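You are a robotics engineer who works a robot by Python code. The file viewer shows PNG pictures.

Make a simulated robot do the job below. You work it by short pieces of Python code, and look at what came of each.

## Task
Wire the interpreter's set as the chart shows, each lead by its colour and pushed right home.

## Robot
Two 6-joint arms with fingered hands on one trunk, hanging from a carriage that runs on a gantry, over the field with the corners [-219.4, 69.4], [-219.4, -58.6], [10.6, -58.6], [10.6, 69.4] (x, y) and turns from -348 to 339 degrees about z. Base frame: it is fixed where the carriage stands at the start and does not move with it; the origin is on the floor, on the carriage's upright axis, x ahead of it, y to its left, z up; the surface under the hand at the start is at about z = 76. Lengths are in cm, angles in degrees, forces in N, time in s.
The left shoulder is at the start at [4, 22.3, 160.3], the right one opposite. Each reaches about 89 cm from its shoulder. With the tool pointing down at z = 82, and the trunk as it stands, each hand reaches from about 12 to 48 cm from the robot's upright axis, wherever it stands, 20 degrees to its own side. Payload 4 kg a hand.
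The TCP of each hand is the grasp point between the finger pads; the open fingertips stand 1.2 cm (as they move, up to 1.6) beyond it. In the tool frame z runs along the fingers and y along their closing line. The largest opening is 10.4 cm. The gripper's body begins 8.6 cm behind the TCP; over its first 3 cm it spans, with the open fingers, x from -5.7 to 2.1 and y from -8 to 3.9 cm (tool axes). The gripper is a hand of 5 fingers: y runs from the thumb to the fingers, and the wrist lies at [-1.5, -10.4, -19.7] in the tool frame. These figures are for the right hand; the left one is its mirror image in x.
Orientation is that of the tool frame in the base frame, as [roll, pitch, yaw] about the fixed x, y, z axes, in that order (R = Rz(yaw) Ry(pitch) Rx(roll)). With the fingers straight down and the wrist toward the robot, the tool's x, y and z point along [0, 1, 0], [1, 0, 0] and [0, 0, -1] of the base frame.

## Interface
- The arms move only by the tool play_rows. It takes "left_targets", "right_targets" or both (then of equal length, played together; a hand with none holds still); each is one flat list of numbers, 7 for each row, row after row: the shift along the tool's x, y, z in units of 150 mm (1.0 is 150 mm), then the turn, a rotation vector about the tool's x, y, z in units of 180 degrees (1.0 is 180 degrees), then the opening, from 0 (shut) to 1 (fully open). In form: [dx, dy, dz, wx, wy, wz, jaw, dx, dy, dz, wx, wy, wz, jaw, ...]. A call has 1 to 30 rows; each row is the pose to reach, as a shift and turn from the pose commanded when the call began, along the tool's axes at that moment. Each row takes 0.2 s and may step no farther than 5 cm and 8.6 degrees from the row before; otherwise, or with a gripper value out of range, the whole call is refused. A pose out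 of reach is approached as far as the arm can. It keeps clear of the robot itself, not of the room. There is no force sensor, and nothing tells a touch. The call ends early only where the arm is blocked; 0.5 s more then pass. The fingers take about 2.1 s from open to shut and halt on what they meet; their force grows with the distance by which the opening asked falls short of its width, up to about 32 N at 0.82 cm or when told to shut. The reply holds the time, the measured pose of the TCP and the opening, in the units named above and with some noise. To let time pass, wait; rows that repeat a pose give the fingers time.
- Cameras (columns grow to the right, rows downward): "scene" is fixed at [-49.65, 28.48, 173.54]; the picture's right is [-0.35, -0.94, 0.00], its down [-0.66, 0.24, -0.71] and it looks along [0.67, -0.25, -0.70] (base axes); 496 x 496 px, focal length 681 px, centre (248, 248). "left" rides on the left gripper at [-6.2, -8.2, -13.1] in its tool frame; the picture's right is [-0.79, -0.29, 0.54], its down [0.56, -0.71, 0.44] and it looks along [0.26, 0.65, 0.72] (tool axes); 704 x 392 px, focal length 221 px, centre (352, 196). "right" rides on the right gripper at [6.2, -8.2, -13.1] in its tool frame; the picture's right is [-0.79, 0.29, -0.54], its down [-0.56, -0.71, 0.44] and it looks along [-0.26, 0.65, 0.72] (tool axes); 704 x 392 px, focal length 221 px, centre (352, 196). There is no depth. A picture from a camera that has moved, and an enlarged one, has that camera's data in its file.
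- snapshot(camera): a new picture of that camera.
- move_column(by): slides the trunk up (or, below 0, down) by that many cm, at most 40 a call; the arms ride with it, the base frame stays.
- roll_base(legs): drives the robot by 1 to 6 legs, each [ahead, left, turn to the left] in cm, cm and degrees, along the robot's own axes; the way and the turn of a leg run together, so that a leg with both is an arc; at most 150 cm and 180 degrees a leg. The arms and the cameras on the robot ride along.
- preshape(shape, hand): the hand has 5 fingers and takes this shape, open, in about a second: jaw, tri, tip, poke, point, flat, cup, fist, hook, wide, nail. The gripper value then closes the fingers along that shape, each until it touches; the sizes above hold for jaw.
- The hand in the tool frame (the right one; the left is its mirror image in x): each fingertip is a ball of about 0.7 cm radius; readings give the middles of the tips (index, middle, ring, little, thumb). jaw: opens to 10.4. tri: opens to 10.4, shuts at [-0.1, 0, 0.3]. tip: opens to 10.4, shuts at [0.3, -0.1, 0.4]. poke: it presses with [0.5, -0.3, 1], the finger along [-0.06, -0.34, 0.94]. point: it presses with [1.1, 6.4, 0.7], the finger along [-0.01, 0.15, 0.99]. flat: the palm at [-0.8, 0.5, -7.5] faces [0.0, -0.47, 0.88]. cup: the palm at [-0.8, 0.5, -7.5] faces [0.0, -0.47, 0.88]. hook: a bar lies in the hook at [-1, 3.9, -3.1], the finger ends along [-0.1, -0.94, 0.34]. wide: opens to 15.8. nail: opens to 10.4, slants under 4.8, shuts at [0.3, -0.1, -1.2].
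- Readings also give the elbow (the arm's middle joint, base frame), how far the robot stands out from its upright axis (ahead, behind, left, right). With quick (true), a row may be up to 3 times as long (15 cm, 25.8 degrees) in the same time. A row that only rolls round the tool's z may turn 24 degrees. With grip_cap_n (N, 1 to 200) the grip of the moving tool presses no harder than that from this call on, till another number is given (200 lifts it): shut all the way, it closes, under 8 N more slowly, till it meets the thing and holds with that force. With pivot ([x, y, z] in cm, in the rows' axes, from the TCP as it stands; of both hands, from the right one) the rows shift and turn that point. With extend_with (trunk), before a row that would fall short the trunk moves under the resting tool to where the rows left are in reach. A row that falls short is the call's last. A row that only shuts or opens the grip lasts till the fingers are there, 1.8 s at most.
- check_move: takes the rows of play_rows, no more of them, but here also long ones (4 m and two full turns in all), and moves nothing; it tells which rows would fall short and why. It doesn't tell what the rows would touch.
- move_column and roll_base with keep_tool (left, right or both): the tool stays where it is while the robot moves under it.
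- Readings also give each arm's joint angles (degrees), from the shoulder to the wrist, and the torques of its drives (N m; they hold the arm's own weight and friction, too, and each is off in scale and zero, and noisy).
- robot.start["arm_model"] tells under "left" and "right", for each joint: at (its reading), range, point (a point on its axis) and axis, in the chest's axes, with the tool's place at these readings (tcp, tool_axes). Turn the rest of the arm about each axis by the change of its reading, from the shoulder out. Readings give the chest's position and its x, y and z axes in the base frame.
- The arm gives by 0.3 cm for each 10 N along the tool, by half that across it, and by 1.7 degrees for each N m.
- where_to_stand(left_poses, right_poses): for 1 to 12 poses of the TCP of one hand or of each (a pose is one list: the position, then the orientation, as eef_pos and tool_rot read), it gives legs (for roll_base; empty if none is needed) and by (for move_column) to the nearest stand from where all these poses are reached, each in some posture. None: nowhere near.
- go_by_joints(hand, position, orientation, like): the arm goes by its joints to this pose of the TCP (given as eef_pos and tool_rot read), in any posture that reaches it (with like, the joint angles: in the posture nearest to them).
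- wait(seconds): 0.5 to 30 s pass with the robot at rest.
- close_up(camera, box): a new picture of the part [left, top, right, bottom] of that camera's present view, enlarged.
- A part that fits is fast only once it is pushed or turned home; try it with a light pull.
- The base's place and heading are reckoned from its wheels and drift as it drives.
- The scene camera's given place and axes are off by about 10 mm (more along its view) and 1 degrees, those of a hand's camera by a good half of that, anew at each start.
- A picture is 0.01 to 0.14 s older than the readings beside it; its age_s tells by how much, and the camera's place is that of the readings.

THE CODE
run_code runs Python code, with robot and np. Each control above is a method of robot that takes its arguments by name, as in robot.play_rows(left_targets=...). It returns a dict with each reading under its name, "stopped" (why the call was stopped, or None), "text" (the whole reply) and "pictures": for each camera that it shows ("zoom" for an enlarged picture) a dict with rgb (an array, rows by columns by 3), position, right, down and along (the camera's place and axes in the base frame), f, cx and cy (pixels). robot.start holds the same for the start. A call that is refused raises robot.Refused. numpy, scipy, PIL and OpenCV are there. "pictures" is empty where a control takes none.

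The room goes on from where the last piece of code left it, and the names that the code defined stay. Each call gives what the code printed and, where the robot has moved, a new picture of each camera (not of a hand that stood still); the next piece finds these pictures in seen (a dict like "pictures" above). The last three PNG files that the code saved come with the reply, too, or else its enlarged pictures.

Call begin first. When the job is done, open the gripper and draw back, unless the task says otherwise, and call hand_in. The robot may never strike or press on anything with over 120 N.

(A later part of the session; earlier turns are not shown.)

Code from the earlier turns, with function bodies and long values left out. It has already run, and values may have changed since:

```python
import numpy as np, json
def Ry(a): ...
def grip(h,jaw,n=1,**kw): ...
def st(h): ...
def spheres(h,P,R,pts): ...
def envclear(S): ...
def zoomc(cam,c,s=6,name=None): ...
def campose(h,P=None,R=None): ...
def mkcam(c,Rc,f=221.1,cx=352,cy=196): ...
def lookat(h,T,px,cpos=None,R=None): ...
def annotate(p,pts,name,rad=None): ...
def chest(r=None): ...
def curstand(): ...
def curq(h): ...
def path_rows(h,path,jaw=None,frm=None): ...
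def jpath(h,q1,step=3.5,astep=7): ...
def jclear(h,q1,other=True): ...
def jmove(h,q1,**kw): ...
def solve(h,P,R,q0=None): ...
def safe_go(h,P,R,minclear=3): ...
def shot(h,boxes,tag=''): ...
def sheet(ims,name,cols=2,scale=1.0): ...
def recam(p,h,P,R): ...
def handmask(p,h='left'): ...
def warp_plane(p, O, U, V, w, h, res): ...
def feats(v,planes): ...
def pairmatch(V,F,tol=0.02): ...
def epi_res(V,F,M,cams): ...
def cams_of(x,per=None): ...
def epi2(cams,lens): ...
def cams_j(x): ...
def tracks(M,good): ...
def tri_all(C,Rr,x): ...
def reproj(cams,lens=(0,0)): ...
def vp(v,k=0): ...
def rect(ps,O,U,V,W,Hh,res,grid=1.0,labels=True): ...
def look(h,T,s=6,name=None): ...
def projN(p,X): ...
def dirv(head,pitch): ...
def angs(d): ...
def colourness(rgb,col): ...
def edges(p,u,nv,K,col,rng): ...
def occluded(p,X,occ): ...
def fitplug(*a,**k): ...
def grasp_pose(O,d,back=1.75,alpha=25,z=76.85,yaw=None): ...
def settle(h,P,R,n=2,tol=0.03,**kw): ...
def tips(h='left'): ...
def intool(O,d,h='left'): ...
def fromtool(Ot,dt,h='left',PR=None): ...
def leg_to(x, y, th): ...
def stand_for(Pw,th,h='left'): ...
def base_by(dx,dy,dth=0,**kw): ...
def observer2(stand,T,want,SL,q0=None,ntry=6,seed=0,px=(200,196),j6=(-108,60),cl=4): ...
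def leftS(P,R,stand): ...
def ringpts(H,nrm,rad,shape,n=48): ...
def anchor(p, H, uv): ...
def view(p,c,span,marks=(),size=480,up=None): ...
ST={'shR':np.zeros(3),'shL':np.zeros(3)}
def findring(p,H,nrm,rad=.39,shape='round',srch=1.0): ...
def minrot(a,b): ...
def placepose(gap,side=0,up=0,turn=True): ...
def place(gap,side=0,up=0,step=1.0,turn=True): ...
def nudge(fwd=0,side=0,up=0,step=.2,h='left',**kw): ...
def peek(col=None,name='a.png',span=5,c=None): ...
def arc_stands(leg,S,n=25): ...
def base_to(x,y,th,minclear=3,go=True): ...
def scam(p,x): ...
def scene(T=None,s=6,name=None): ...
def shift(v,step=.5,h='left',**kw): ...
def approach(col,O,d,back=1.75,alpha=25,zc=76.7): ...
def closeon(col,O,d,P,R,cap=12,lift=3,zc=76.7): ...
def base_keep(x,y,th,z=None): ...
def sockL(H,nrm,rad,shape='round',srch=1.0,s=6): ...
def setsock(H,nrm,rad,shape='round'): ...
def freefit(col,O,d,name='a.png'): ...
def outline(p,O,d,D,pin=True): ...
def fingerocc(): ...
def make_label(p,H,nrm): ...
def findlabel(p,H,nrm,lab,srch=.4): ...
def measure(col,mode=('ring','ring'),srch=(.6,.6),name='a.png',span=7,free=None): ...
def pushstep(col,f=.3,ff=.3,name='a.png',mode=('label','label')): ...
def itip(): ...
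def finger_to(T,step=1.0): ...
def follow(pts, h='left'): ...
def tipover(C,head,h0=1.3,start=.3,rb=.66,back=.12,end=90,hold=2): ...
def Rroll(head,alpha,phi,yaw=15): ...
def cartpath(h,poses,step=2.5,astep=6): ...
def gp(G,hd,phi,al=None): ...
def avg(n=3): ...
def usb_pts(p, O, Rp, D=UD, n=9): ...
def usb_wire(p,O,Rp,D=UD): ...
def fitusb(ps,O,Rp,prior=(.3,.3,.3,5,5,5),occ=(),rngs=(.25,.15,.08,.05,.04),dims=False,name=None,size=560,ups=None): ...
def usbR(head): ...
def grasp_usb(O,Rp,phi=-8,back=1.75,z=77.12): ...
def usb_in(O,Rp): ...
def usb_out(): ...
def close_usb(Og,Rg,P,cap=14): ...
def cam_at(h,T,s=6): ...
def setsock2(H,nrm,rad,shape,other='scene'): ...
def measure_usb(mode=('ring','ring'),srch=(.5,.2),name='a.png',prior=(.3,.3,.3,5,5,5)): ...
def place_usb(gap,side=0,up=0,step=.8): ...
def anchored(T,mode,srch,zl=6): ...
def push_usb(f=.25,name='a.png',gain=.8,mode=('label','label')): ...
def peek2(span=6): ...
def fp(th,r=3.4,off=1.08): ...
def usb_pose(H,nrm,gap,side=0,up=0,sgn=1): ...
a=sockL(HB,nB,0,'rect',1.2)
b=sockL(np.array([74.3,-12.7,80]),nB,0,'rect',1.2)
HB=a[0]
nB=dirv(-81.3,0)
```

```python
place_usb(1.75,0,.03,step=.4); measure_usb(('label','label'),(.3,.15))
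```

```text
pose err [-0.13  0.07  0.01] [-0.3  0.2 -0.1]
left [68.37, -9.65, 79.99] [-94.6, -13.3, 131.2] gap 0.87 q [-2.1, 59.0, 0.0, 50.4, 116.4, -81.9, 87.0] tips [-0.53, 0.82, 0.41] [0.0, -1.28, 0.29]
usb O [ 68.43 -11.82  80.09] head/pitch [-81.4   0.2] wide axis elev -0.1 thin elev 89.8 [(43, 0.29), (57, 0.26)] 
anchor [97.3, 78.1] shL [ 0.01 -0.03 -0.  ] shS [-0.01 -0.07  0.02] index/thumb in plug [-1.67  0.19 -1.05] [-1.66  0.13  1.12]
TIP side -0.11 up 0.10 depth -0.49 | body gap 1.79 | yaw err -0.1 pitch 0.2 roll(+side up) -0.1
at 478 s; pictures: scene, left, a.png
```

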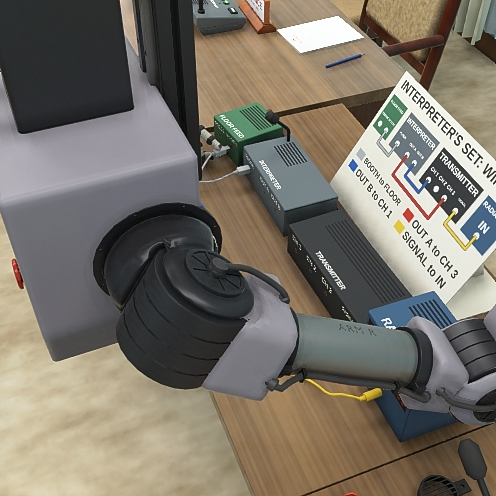

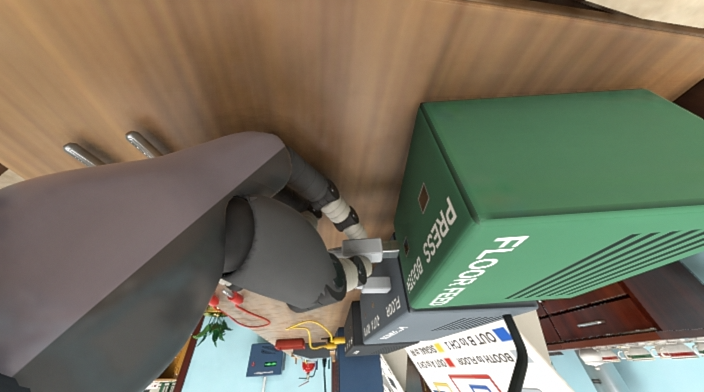

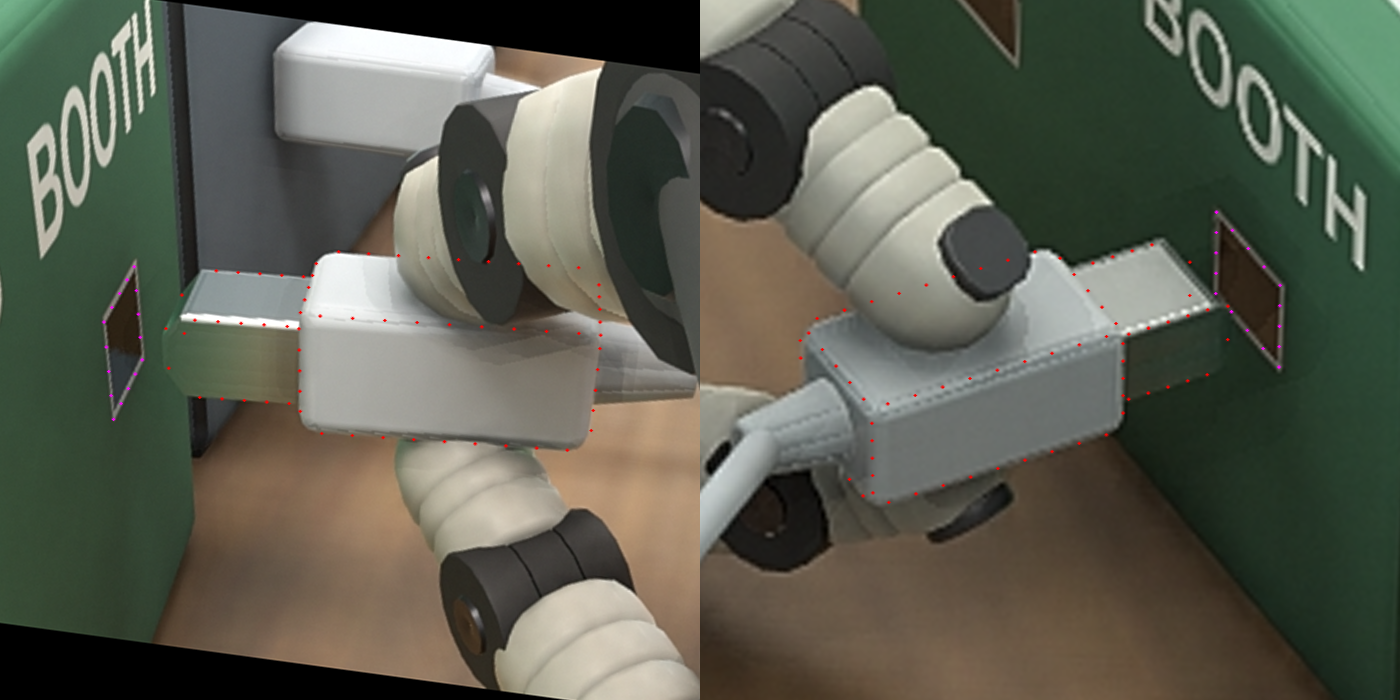

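```python
nudge(.25,.11,-.09); measure_usb(('label','label'),(.3,.15))
```

```text
asked 0.25 0.11 -0.09 moved 0.24 0.12 -0.05 dtorque [ 0.   0.6  0.4  0.1 -0.   0.1 -0. ] tips [-0.53, 0.82, 0.41] [0.0, -1.28, 0.29]
usb O [ 68.61 -12.04  79.97] head/pitch [-81.2   0.2] wide axis elev -0.4 thin elev 89.5 [(43, 0.42), (57, 0.26)] 
anchor [70.7, 77.7] shL [ 0.04 -0.01 -0.07] shS [-0.01 -0.07  0.02] index/thumb in plug [-1.67  0.21 -1.04] [-1.66  0.14  1.13]
TIP side 0.04 up -0.02 depth -0.24 | body gap 1.54 | yaw err 0.1 pitch 0.2 roll(+side up) -0.4
at 480 s; pictures: scene, a.png
```

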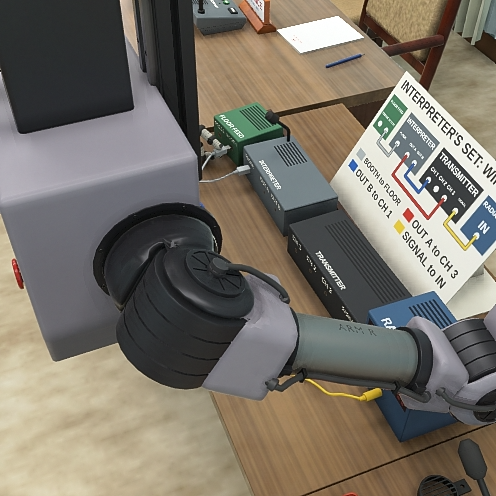

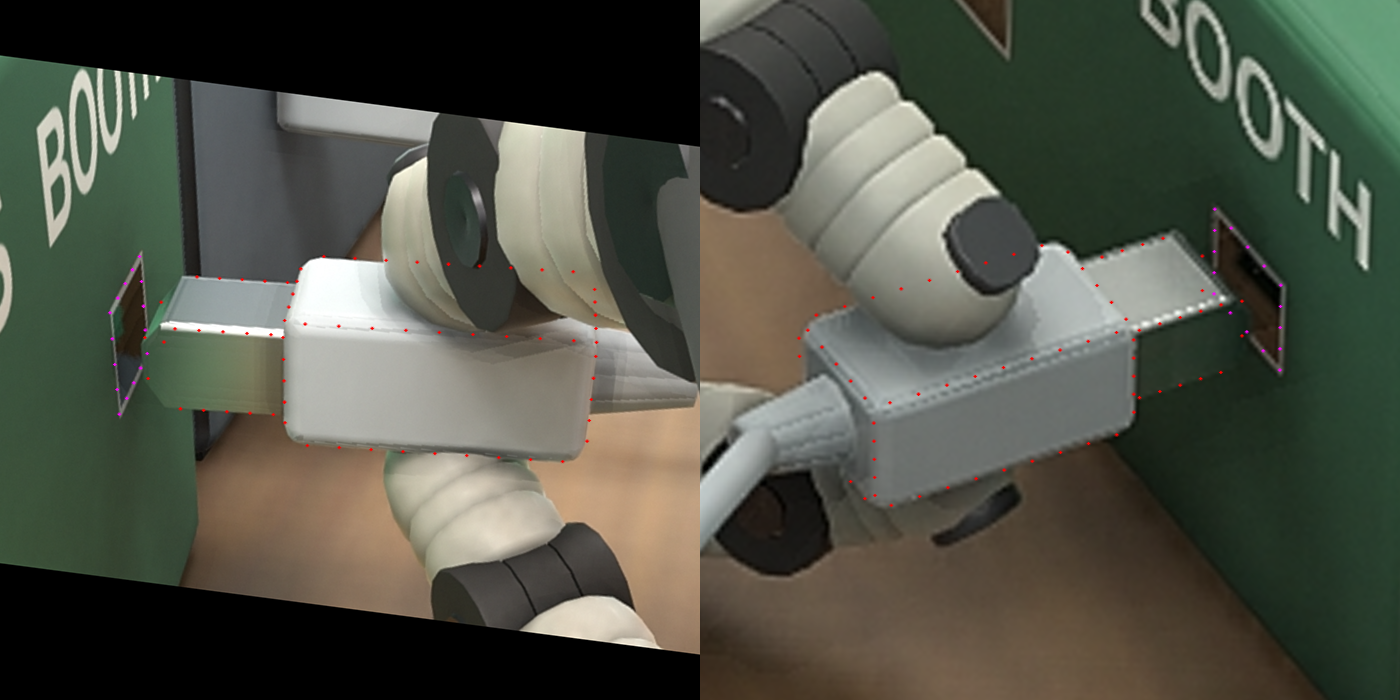

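```python
nudge(.7,-.02,.01,step=.12); measure_usb(('label','label'),(.3,.15))
```

```text
asked 0.70 -0.02 0.01 moved 0.60 0.17 0.06 dtorque [ 1.2 -0.1 -0.2  1.1  0.3  0.3  0.1] tips [-0.53, 0.82, 0.41] [0.0, -1.28, 0.29]
usb O [ 68.68 -12.57  79.98] head/pitch [-83.1   0.5] wide axis elev -0.4 thin elev 89.3 [(43, 0.45), (57, 0.28)] 
anchor [58.0, 74.8] shL [ 0.02  0.04 -0.07] shS [-0.02 -0.08  0.01] index/thumb in plug [-1.66  0.33 -0.97] [-1.71  0.31  1.18]
TIP side -0.01 up -0.01 depth 0.29 | body gap 1.01 | yaw err -1.8 pitch 0.5 roll(+side up) -0.4
at 482 s; pictures: scene, left, a.png
```

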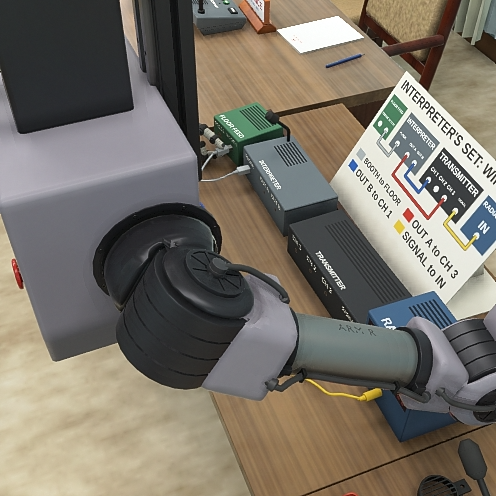

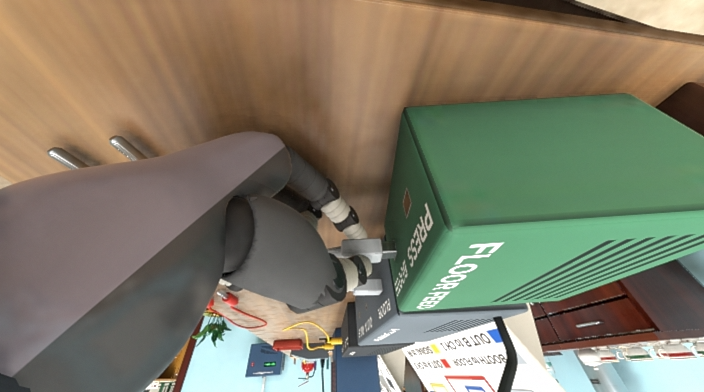

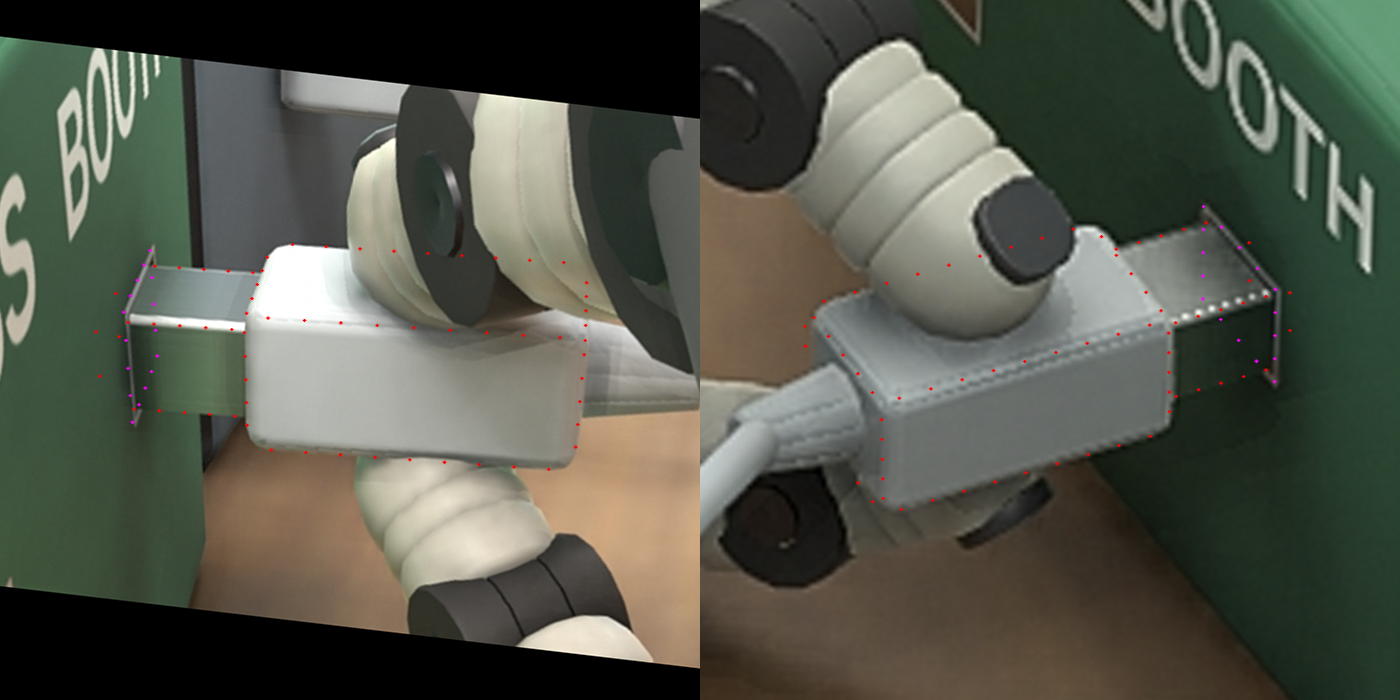

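```python
grip('left',0,1,grip_cap_n=20); push_usb(.25); push_usb(.25)
```

```text
asked 0.25 -0.07 0.02 moved 0.20 -0.09 -0.08 dtorque [ 1.5 -0.1  0.2  0.2  0.3  0.  -0. ] tips [-0.66, 0.78, 0.42] [0.0, -1.17, 0.28]
usb O [ 68.65 -12.69  79.97] head/pitch [-82.3   1.5] wide axis elev 0.3 thin elev 88.5 [(39, 0.47), (55, 0.26)] 
anchor [62.1, 74.4] shL [-0.01  0.06 -0.02] shS [-0.01 -0.07  0.02] index/thumb in plug [-1.48  0.35 -0.96] [-1.57  0.24  1.1 ]
TIP side -0.04 up 0.00 depth 0.40 | body gap 0.90 | yaw err -1.0 pitch 1.5 roll(+side up) 0.3
asked 0.25 -0.04 0.05 moved 0.08 -0.20 -0.04 dtorque [ 1.4 -0.7 -0.6  0.   0.4  0.2  0.1] tips [-0.64, 0.91, 0.39] [0.07, -1.24, 0.19]
usb O [ 68.64 -12.73  79.95] head/pitch [-82.2   2.2] wide axis elev 0.6 thin elev 87.7 [(40, 0.59), (56, 0.24)] 
anchor [53.9, 74.7] shL [ 0.02  0.05 -0.08] shS [-0.01 -0.07  0.02] index/thumb in plug [-1.51  0.2  -1.15] [-1.58  0.14  1.12]
TIP side -0.05 up 0.00 depth 0.44 | body gap 0.86 | yaw err -0.9 pitch 2.2 roll(+side up) 0.6
at 484 s; pictures: scene, a.png
```

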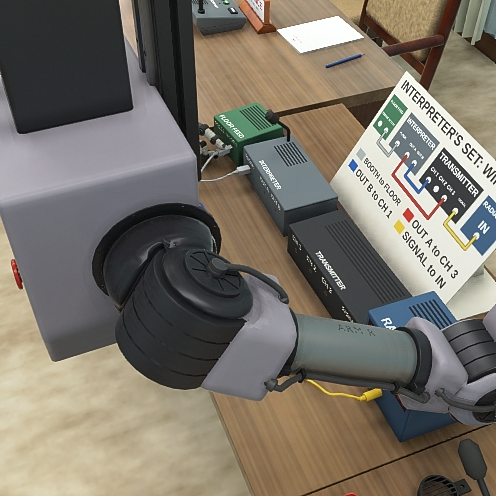

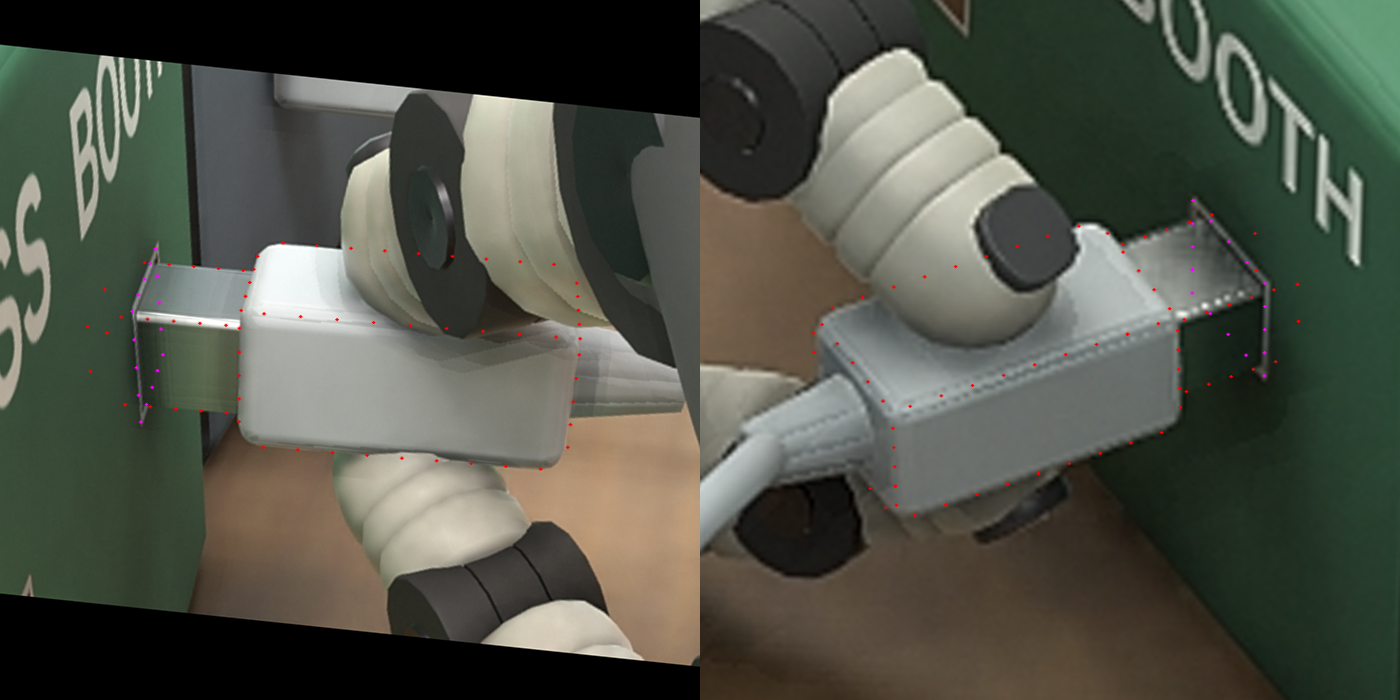

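```python
print(avg(2)); ims=peek2(5)
nudge(-.3,0,0,step=.1); measure_usb(('label','label'),(.3,.15)); print(avg(2))
nudge(-.2,0,0,step=.1); measure_usb(('label','label'),(.3,.15)); print(avg(2))
```

```text
(array([ 9.6, 18.8, -0.1,  3.8,  1. ,  0.4,  0. ]), array([ 68.57, -11.22,  79.95]))
asked -0.30 0.00 0.00 moved 0.04 0.05 0.12 dtorque [-3.   0.3  0.2 -1.2 -0.8 -0.6  0. ] tips [-0.64, 0.91, 0.39] [-0.05, -1.18, 0.28]
usb O [ 68.65 -12.93  80.03] head/pitch [-81.5  -1.1] wide axis elev -0.3 thin elev 88.9 [(36, 0.37), (52, 0.27)] 
anchor [65.5, 72.3] shL [ 0.01  0.02 -0.04] shS [-0.02 -0.07  0.01] index/thumb in plug [-1.66  0.24 -1.02] [-1.64  0.17  1.15]
TIP side -0.05 up 0.00 depth 0.64 | body gap 0.66 | yaw err -0.2 pitch -1.1 roll(+side up) -0.3
(array([ 6.8, 18.3, -0.1,  2.5,  0.2, -0.1,  0.1]), array([ 68.6 , -11.29,  80.17]))
asked -0.20 0.00 0.00 moved 0.01 0.08 -0.02 dtorque [-0.6 -0.1 -0.2 -0.5 -0.2 -0.5 -0.1] tips [-0.56, 0.96, 0.45] [-0.2, -1.35, 0.2]
usb O [ 68.63 -12.91  80.08] head/pitch [-80.5  -3. ] wide axis elev -1.3 thin elev 86.7 [(36, 0.39), (53, 0.28)] 
anchor [66.4, 71.5] shL [-0.09  0.11  0.1 ] shS [-0.01 -0.07  0.02] index/thumb in plug [-1.64  0.26 -1.18] [-1.66  0.23  1.18]
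TIP side -0.05 up 0.01 depth 0.61 | body gap 0.68 | yaw err 0.8 pitch -3.0 roll(+side up) -1.3
(array([ 5.9, 18.8,  0.1,  2.1,  0. , -0.8, -0.1]), array([ 68.68, -11.32,  80.01]))
at 490 s; pictures: scene, a.png
```

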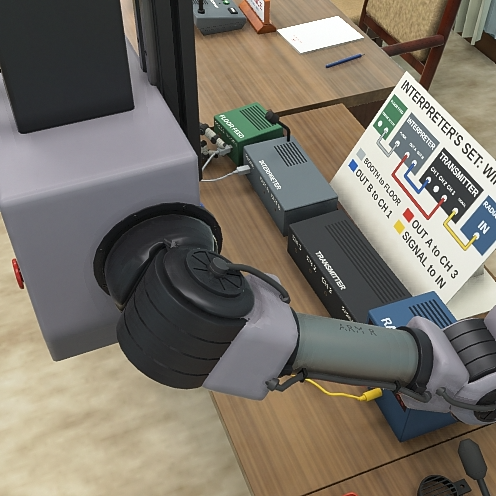

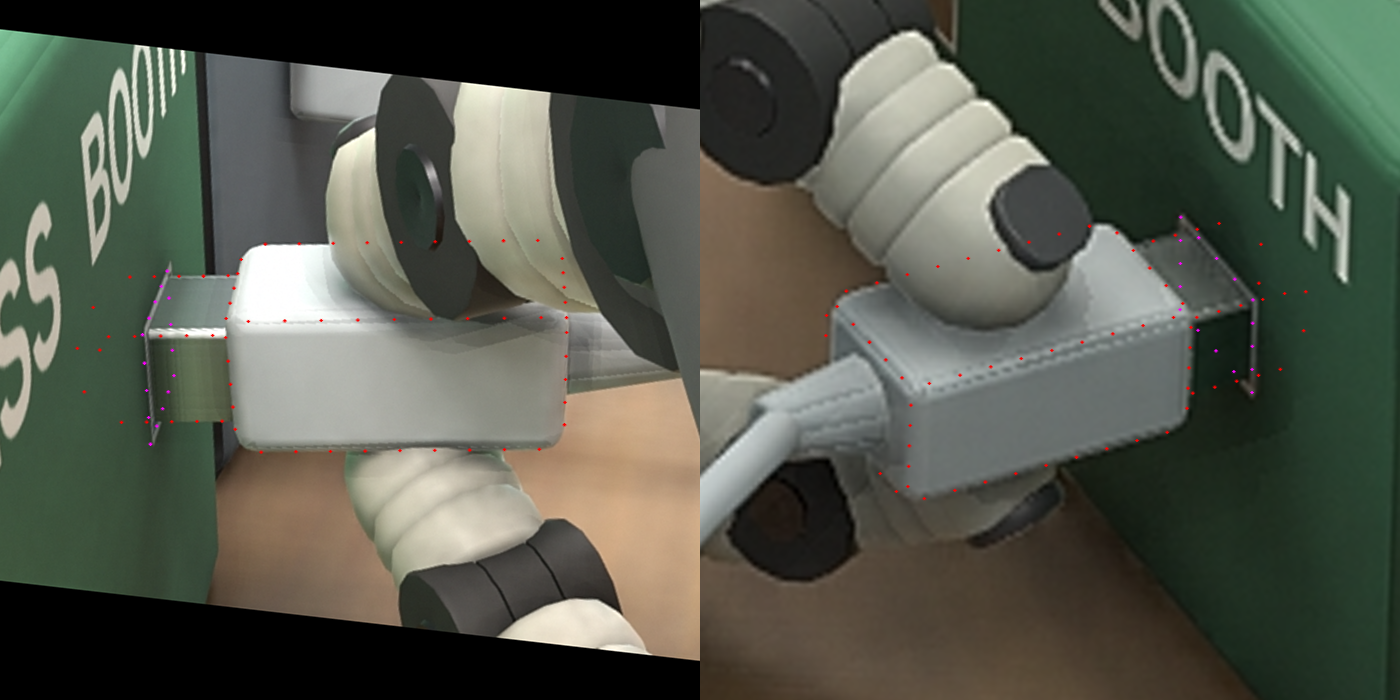

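```python
nudge(.3,0,0,step=.1); measure_usb(('label','label'),(.3,.15))
nudge(.25,0,0.03,step=.1); measure_usb(('label','label'),(.3,.15)); print(avg(1))
```

```text
asked 0.30 0.00 0.00 moved -0.11 -0.11 -0.07 dtorque [1.5 0.2 0.  1.  0.6 0.6 0. ] tips [-0.61, 0.85, 0.4] [-0.03, -1.17, 0.29]
usb O [ 68.66 -12.92  80.  ] head/pitch [-80.8  -0.6] wide axis elev 1.0 thin elev 88.8 [(36, 0.49), (53, 0.29)] 
anchor [38.7, 73.8] shL [ 0.02 -0.12  0.03] shS [-0.01 -0.08  0.02] index/thumb in plug [-1.51  0.14 -1.03] [-1.61  0.14  1.03]
TIP side -0.03 up -0.02 depth 0.63 | body gap 0.67 | yaw err 0.5 pitch -0.6 roll(+side up) 1.0
asked 0.25 0.00 0.03 moved 0.33 0.08 -0.04 dtorque [ 2.8 -0.7 -0.3  0.   0.5  0.4  0.1] tips [-0.58, 0.81, 0.46] [0.05, -1.21, 0.14]
usb O [ 68.65 -12.93  79.98] head/pitch [-81.3   1. ] wide axis elev 0.6 thin elev 88.8 [(36, 0.48), (51, 0.28)] 
anchor [27.3, 67.3] shL [-0.09  0.15  0.08] shS [-0.01 -0.07  0.01] index/thumb in plug [-1.49  0.16 -1.02] [-1.65  0.24  1.11]
TIP side -0.05 up 0.01 depth 0.64 | body gap 0.66 | yaw err -0.0 pitch 1.0 roll(+side up) 0.6
(array([ 8.8, 18.7,  0.1,  3.7,  0.8,  0.4,  0. ]), array([ 68.71, -11.49,  79.93]))
at 494 s; pictures: scene, a.png
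```

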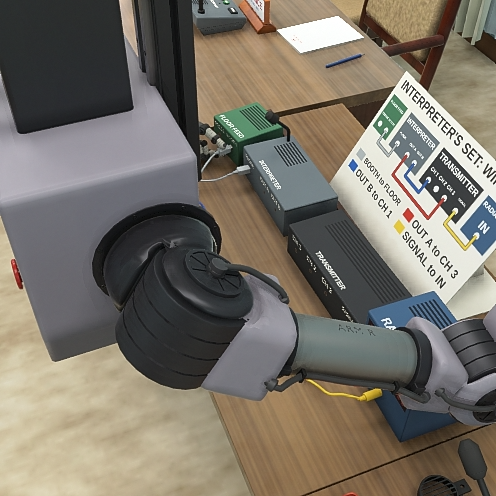

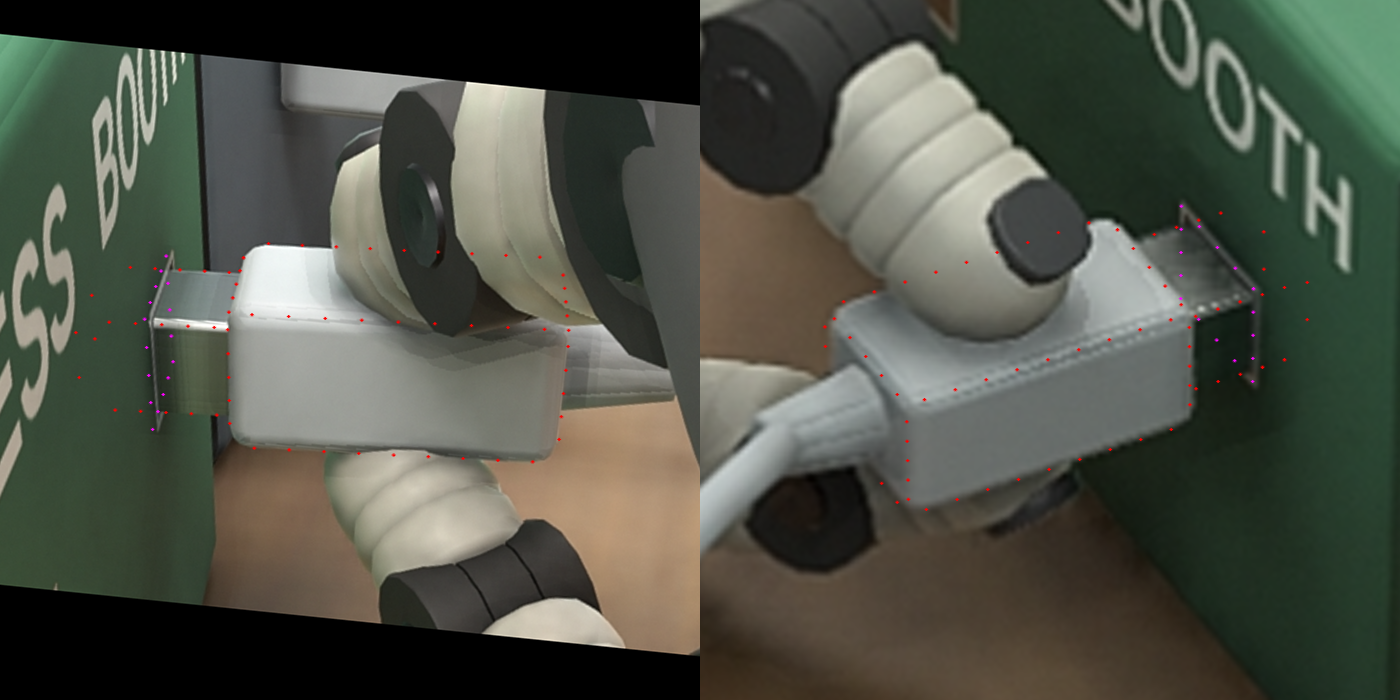

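```python
nudge(.25,0,0.1,step=.1); measure_usb(('label','label'),(.3,.15)); print(avg(1))
nudge(.2,0,0.06,step=.1); measure_usb(('label','label'),(.3,.15)); print(avg(1))
```

```text
asked 0.25 0.00 0.10 moved 0.00 0.01 0.22 dtorque [1.5 0.8 0.3 0.8 0.5 0.2 0. ] tips [-0.58, 0.81, 0.46] [0.12, -1.1, 0.19]
usb O [ 68.69 -13.02  80.  ] head/pitch [-80.8  -0.7] wide axis elev 0.4 thin elev 89.2 [(37, 0.19), (52, 0.26)] 
anchor [55.8, 72.2] shL [-0.01  0.08 -0.04] shS [-0.01 -0.07  0.02] index/thumb in plug [-1.47  0.22 -0.96] [-1.59  0.26  1.18]
TIP side -0.02 up -0.01 depth 0.74 | body gap 0.56 | yaw err 0.5 pitch -0.7 roll(+side up) 0.4
(array([10.5, 19.3, -0.2,  4.3,  1.3,  0.6,  0. ]), array([ 68.68, -11.56,  80.18]))
asked 0.20 0.00 0.06 moved 0.12 -0.01 -0.03 dtorque [ 0.7 -0.8  0.   0.3  0.   0.2  0.2] tips [-0.58, 0.81, 0.46] [-0.02, -1.25, 0.22]
usb O [ 68.69 -13.08  80.02] head/pitch [-82.3  -0.6] wide axis elev 1.3 thin elev 88.5 [(33, 0.55), (51, 0.26)] 
anchor [46.4, 65.8] shL [-0.03  0.11 -0.02] shS [-0.01 -0.07  0.02] index/thumb in plug [-1.46  0.14 -0.99] [-1.56  0.22  1.16]
TIP side -0.06 up 0.01 depth 0.80 | body gap 0.50 | yaw err -1.0 pitch -0.6 roll(+side up) 1.3
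(array([11. , 19.4, -0.1,  4.1,  1.4,  1. ,  0.2]), array([ 68.69, -11.68,  80.14]))
at 497 s; pictures: scene, a.png
```

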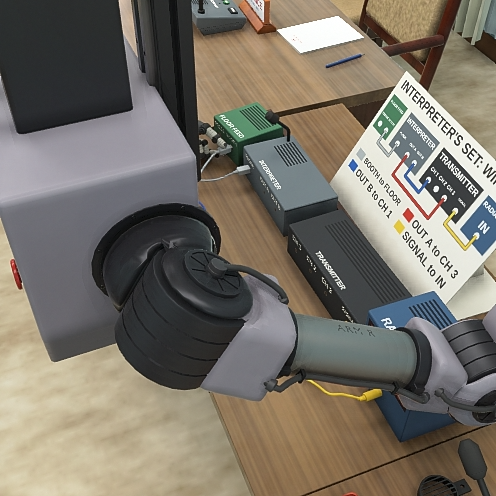

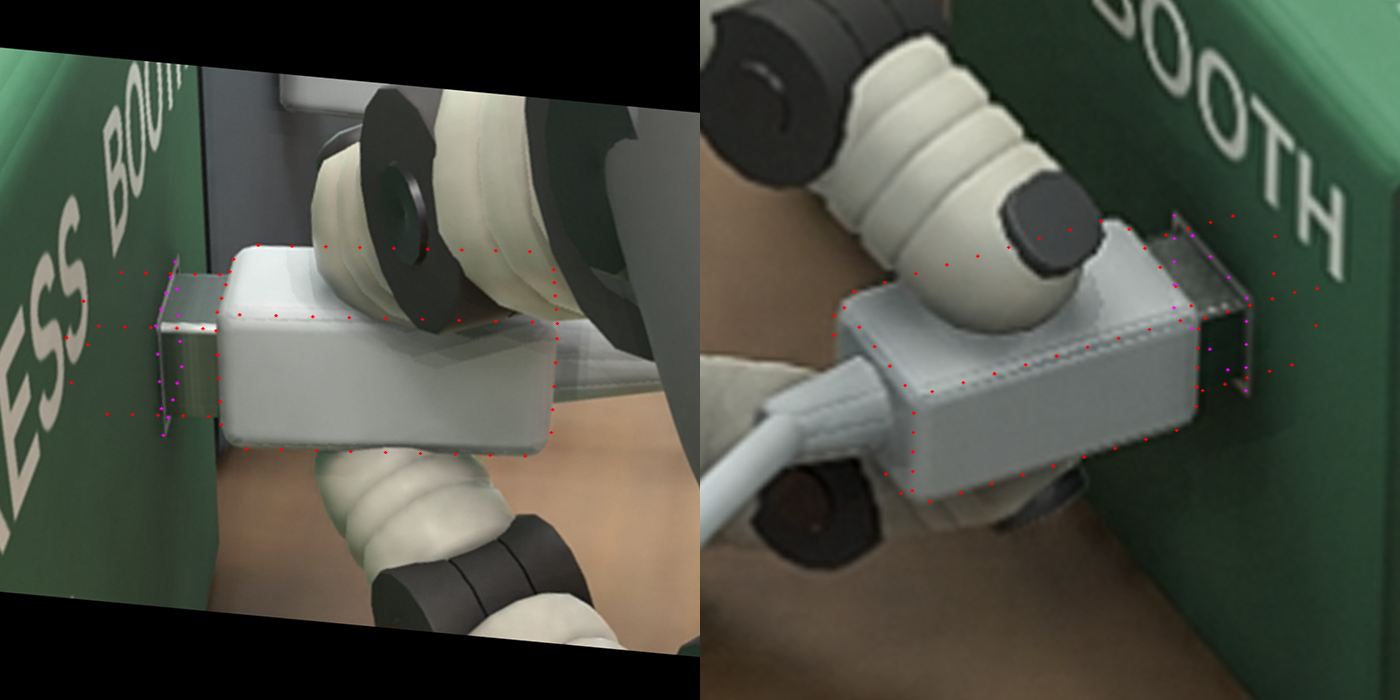

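```python
nudge(.25,-.06,0.02,step=.1); measure_usb(('label','label'),(.3,.15)); print(avg(1))
push_usb(.25); print(avg(1))
```

```text
asked 0.25 -0.06 0.02 moved 0.08 -0.00 -0.02 dtorque [ 1.5 -0.5  0.   0.6  0.4  0.3  0.1] tips [-0.58, 0.81, 0.46] [0.01, -1.01, 0.17]
usb O [ 68.72 -13.18  80.02] head/pitch [-81.7   0. ] wide axis elev 1.8 thin elev 88.2 [(30, 0.31), (49, 0.26)] 
anchor [54.1, 65.4] shL [-0.02  0.06 -0.  ] shS [-0.01 -0.06  0.02] index/thumb in plug [-1.43  0.13 -0.98] [-1.61  0.23  0.95]
TIP side -0.03 up 0.02 depth 0.90 | body gap 0.40 | yaw err -0.4 pitch 0.0 roll(+side up) 1.8
(array([12.3, 18.8, -0.2,  4.8,  1.8,  1.3,  0.2]), array([ 68.7 , -11.71,  80.01]))
asked 0.25 -0.01 0.00 moved 0.35 0.10 0.16 dtorque [-0.3  0.1  0.4  0.2 -0.3 -0.4 -0. ] tips [-0.58, 0.81, 0.46] [0.01, -1.01, 0.17]
usb O [ 68.79 -13.56  79.98] head/pitch [-81.5  -0.6] wide axis elev 0.5 thin elev 89.2 [(30, 0.44), (48, 0.31)] 
anchor [44.3, 66.8] shL [ 0.02  0.08 -0.11] shS [-0.01 -0.07  0.01] index/thumb in plug [-1.46  0.29 -0.9 ] [-1.67  0.35  1.03]
TIP side -0.02 up -0.03 depth 1.29 | body gap 0.01 | yaw err -0.2 pitch -0.6 roll(+side up) 0.5
(array([11.4, 19.2, -0.1,  4.8,  1.6,  1. ,  0.1]), array([ 68.84, -12.04,  80.17]))
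at 501 s; pictures: scene, left, a.png
```

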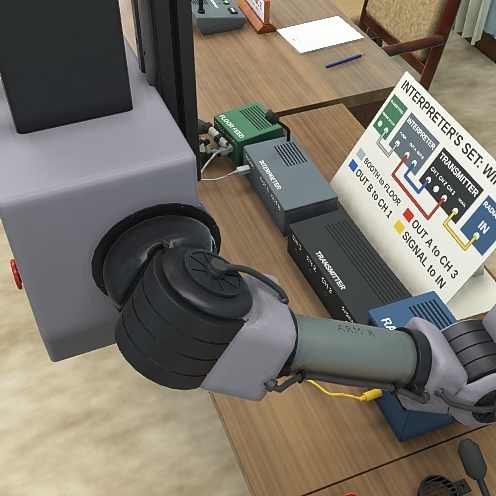

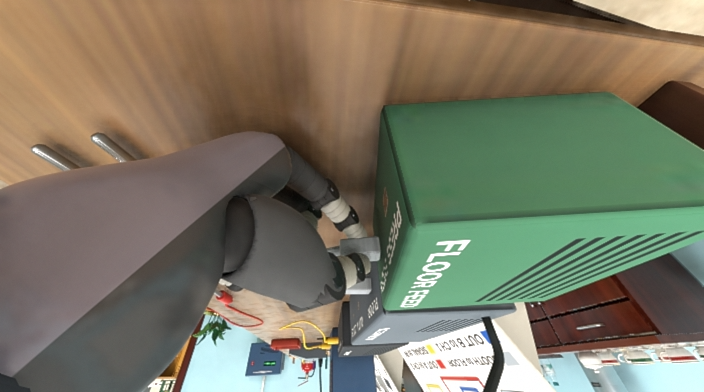

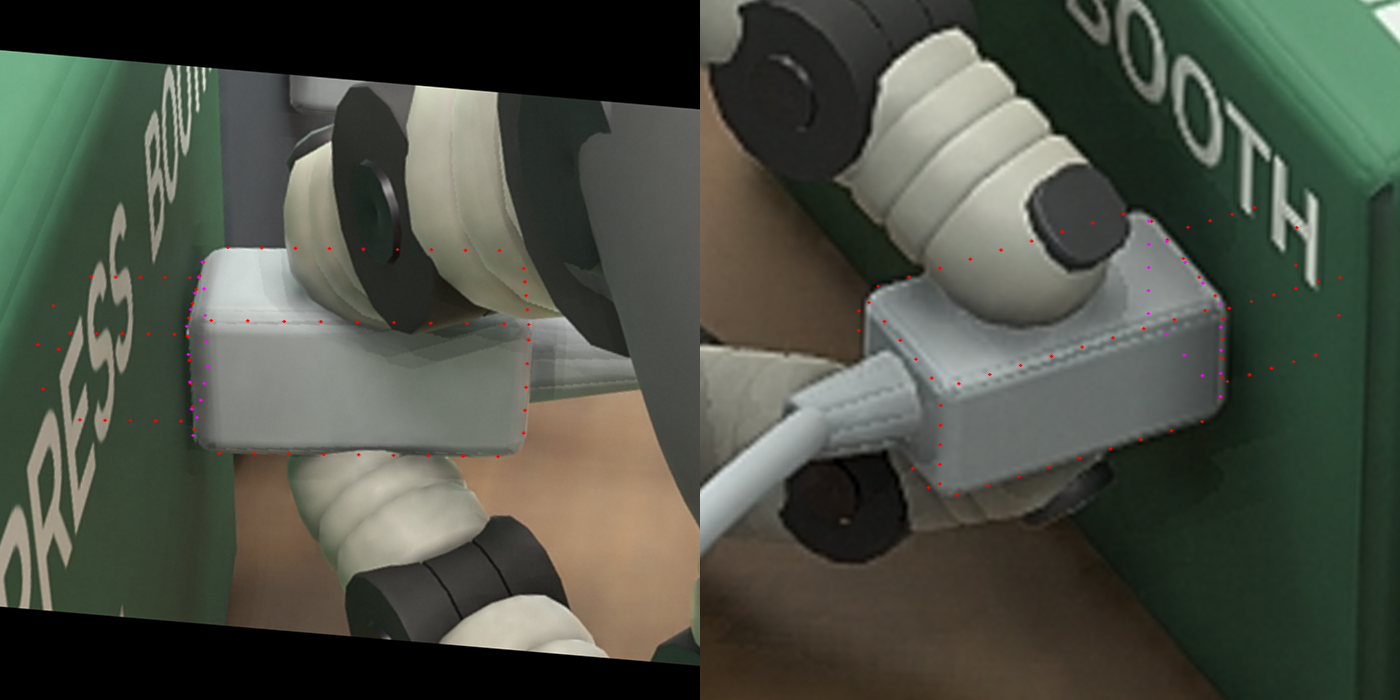

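```python
nudge(.2,0,0.02,step=.1); ims=peek2(); print(avg(1))
nudge(-.8,.15,-.28,step=.15); ims+=peek2(); print(avg(2))
nudge(-.3,0,-.08,step=.1); print(avg(2)); ims+=peek2(); measure_usb(('label','label'),(.3,.15),name='b.png')
sheet(ims[0::2]+ims[1::2],'a.png',3)
```

```text
asked 0.20 0.00 0.02 moved 0.04 0.01 -0.03 dtorque [ 0.5  0.1  0.3 -0.1  0.1  0.4  0.1] tips [-0.58, 0.81, 0.46] [0.01, -1.01, 0.17]
(array([12.3, 19.2, -0. ,  4.6,  1.7,  1.3,  0.2]), array([ 68.86, -12.08,  80.14]))
asked -0.80 0.15 -0.28 moved -0.28 -0.12 -0.23 dtorque [-4.  -0.4  0.  -1.7 -1.5 -1.2 -0.1] tips [-0.6, 0.84, 0.44] [-0.08, -1.4, 0.24]
(array([ 7.6, 19.4, -0. ,  2.6,  0.2,  0.1,  0.1]), array([ 68.7 , -12.  ,  80.06]))
asked -0.30 0.00 -0.08 moved -0.09 -0.02 -0.03 dtorque [-2.  -1.8 -0.3 -0.8 -0.8 -0.9 -0. ] tips [-0.6, 0.84, 0.44] [-0.27, -1.4, 0.36]
(array([ 4.5, 18.5, -0.1,  1.8, -0.5, -1. , -0.1]), array([ 68.67, -11.9 ,  80.01]))
usb O [ 68.75 -13.59  80.03] head/pitch [-82.   -0.8] wide axis elev 1.0 thin elev 88.7 [(29, 0.46), (48, 0.24)] 
anchor [34.3, 68.4] shL [ 0.01 -0.07  0.02] shS [-0.01 -0.06  0.02] index/thumb in plug [-1.61  0.15 -1.14] [-1.63  0.17  1.06]
TIP side -0.07 up 0.01 depth 1.32 | body gap -0.02 | yaw err -0.7 pitch -0.8 roll(+side up) 1.0
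at 508 s; pictures: scene, b.png, a.png
```

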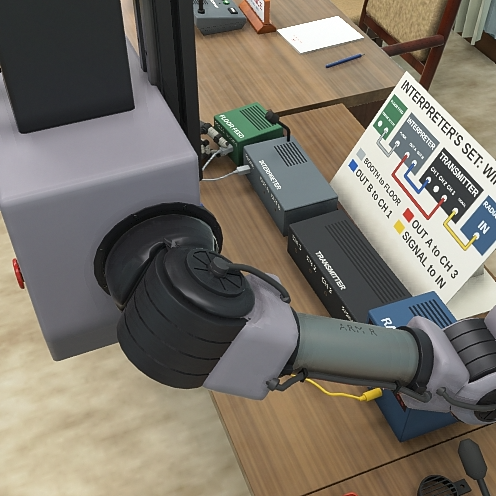

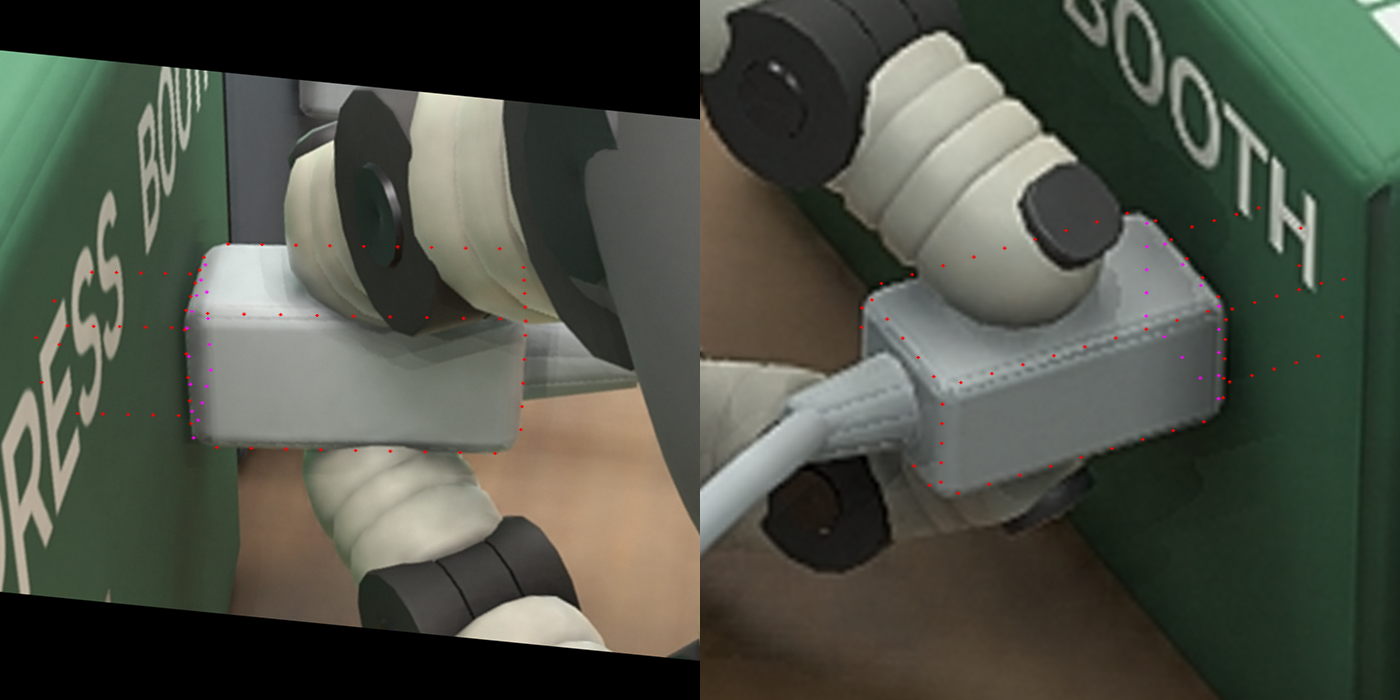

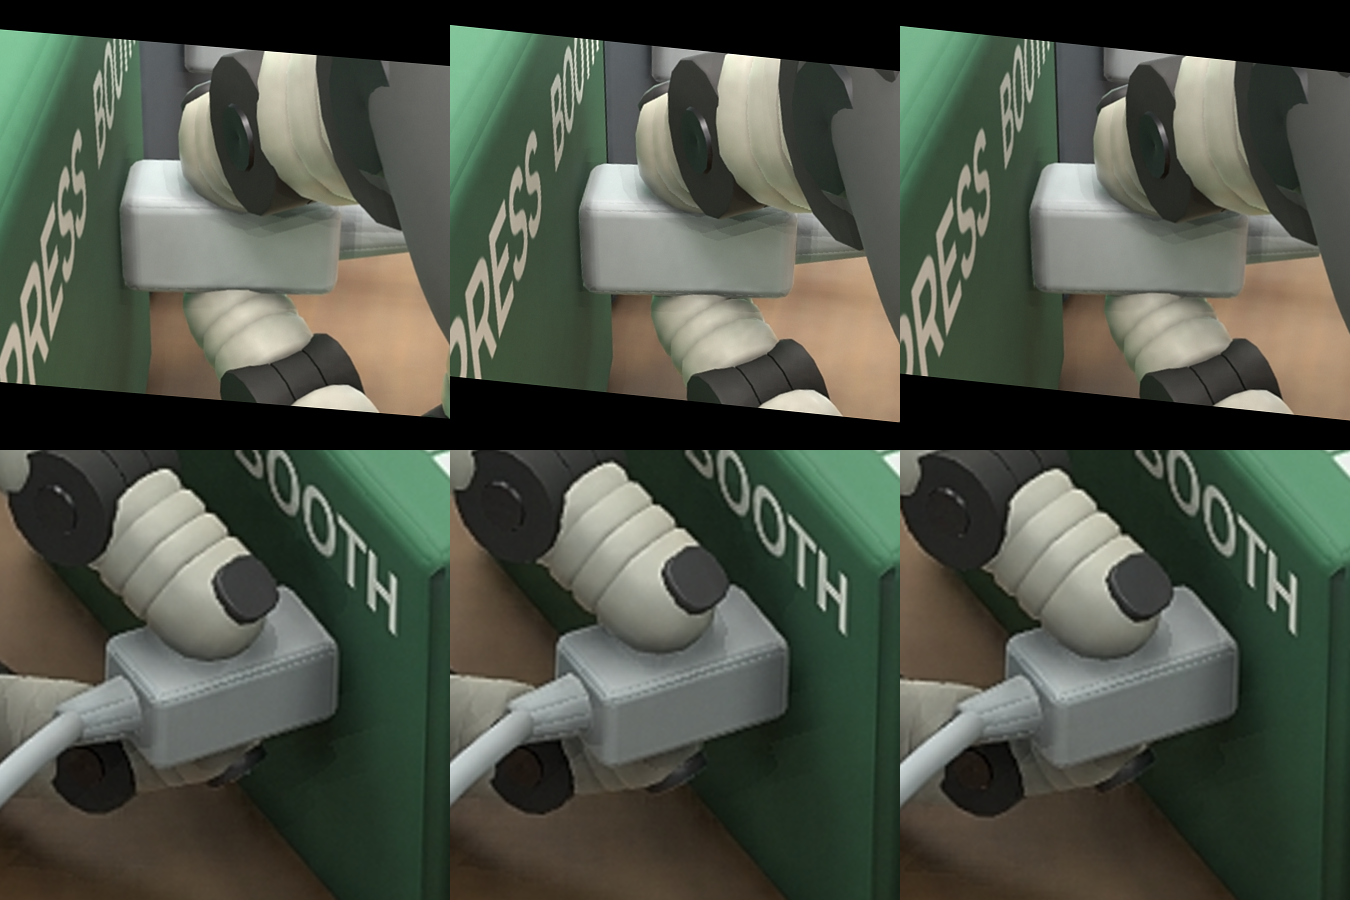

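```python
nudge(.25,0,.06); grip('left',.2,2); st('left'); ims=peek2()
nudge(-.3,1.2,.1,step=.4); ims+=peek2(); nudge(-1.2,1.3,.5,step=.5); ims+=peek2()
sheet(ims[0::2]+ims[1::2],'a.png',3)
```

```text
asked 0.25 0.00 0.06 moved 0.05 0.02 0.02 dtorque [ 2.7 -0.4  0.2  0.8  0.6  0.5  0. ] tips [-0.6, 0.84, 0.44] [-0.09, -1.29, 0.29]
left [68.73, -11.43, 79.93] [-94.8, -13.4, 131.3] gap 2.05 q [5.6, 56.4, 0.0, 44.8, 109.9, -85.3, 87.0] tips [-0.73, 1.6, 0.38] [0.02, -1.86, 0.38]
asked -0.30 1.20 0.10 moved -0.23 1.30 0.11 dtorque [ 0.2 -0.5  0.2 -0.1  0.  -0.2  0. ] tips [-0.68, 1.84, 0.42] [0.02, -1.86, 0.38]
asked -1.20 1.30 0.50 moved -1.21 1.28 0.69 dtorque [ 0.   1.2 -0.6  0.6  0.4  0.1  0. ] tips [-0.75, 1.66, 0.36] [0.02, -1.86, 0.38]
at 513 s; pictures: scene, left, a.png
```

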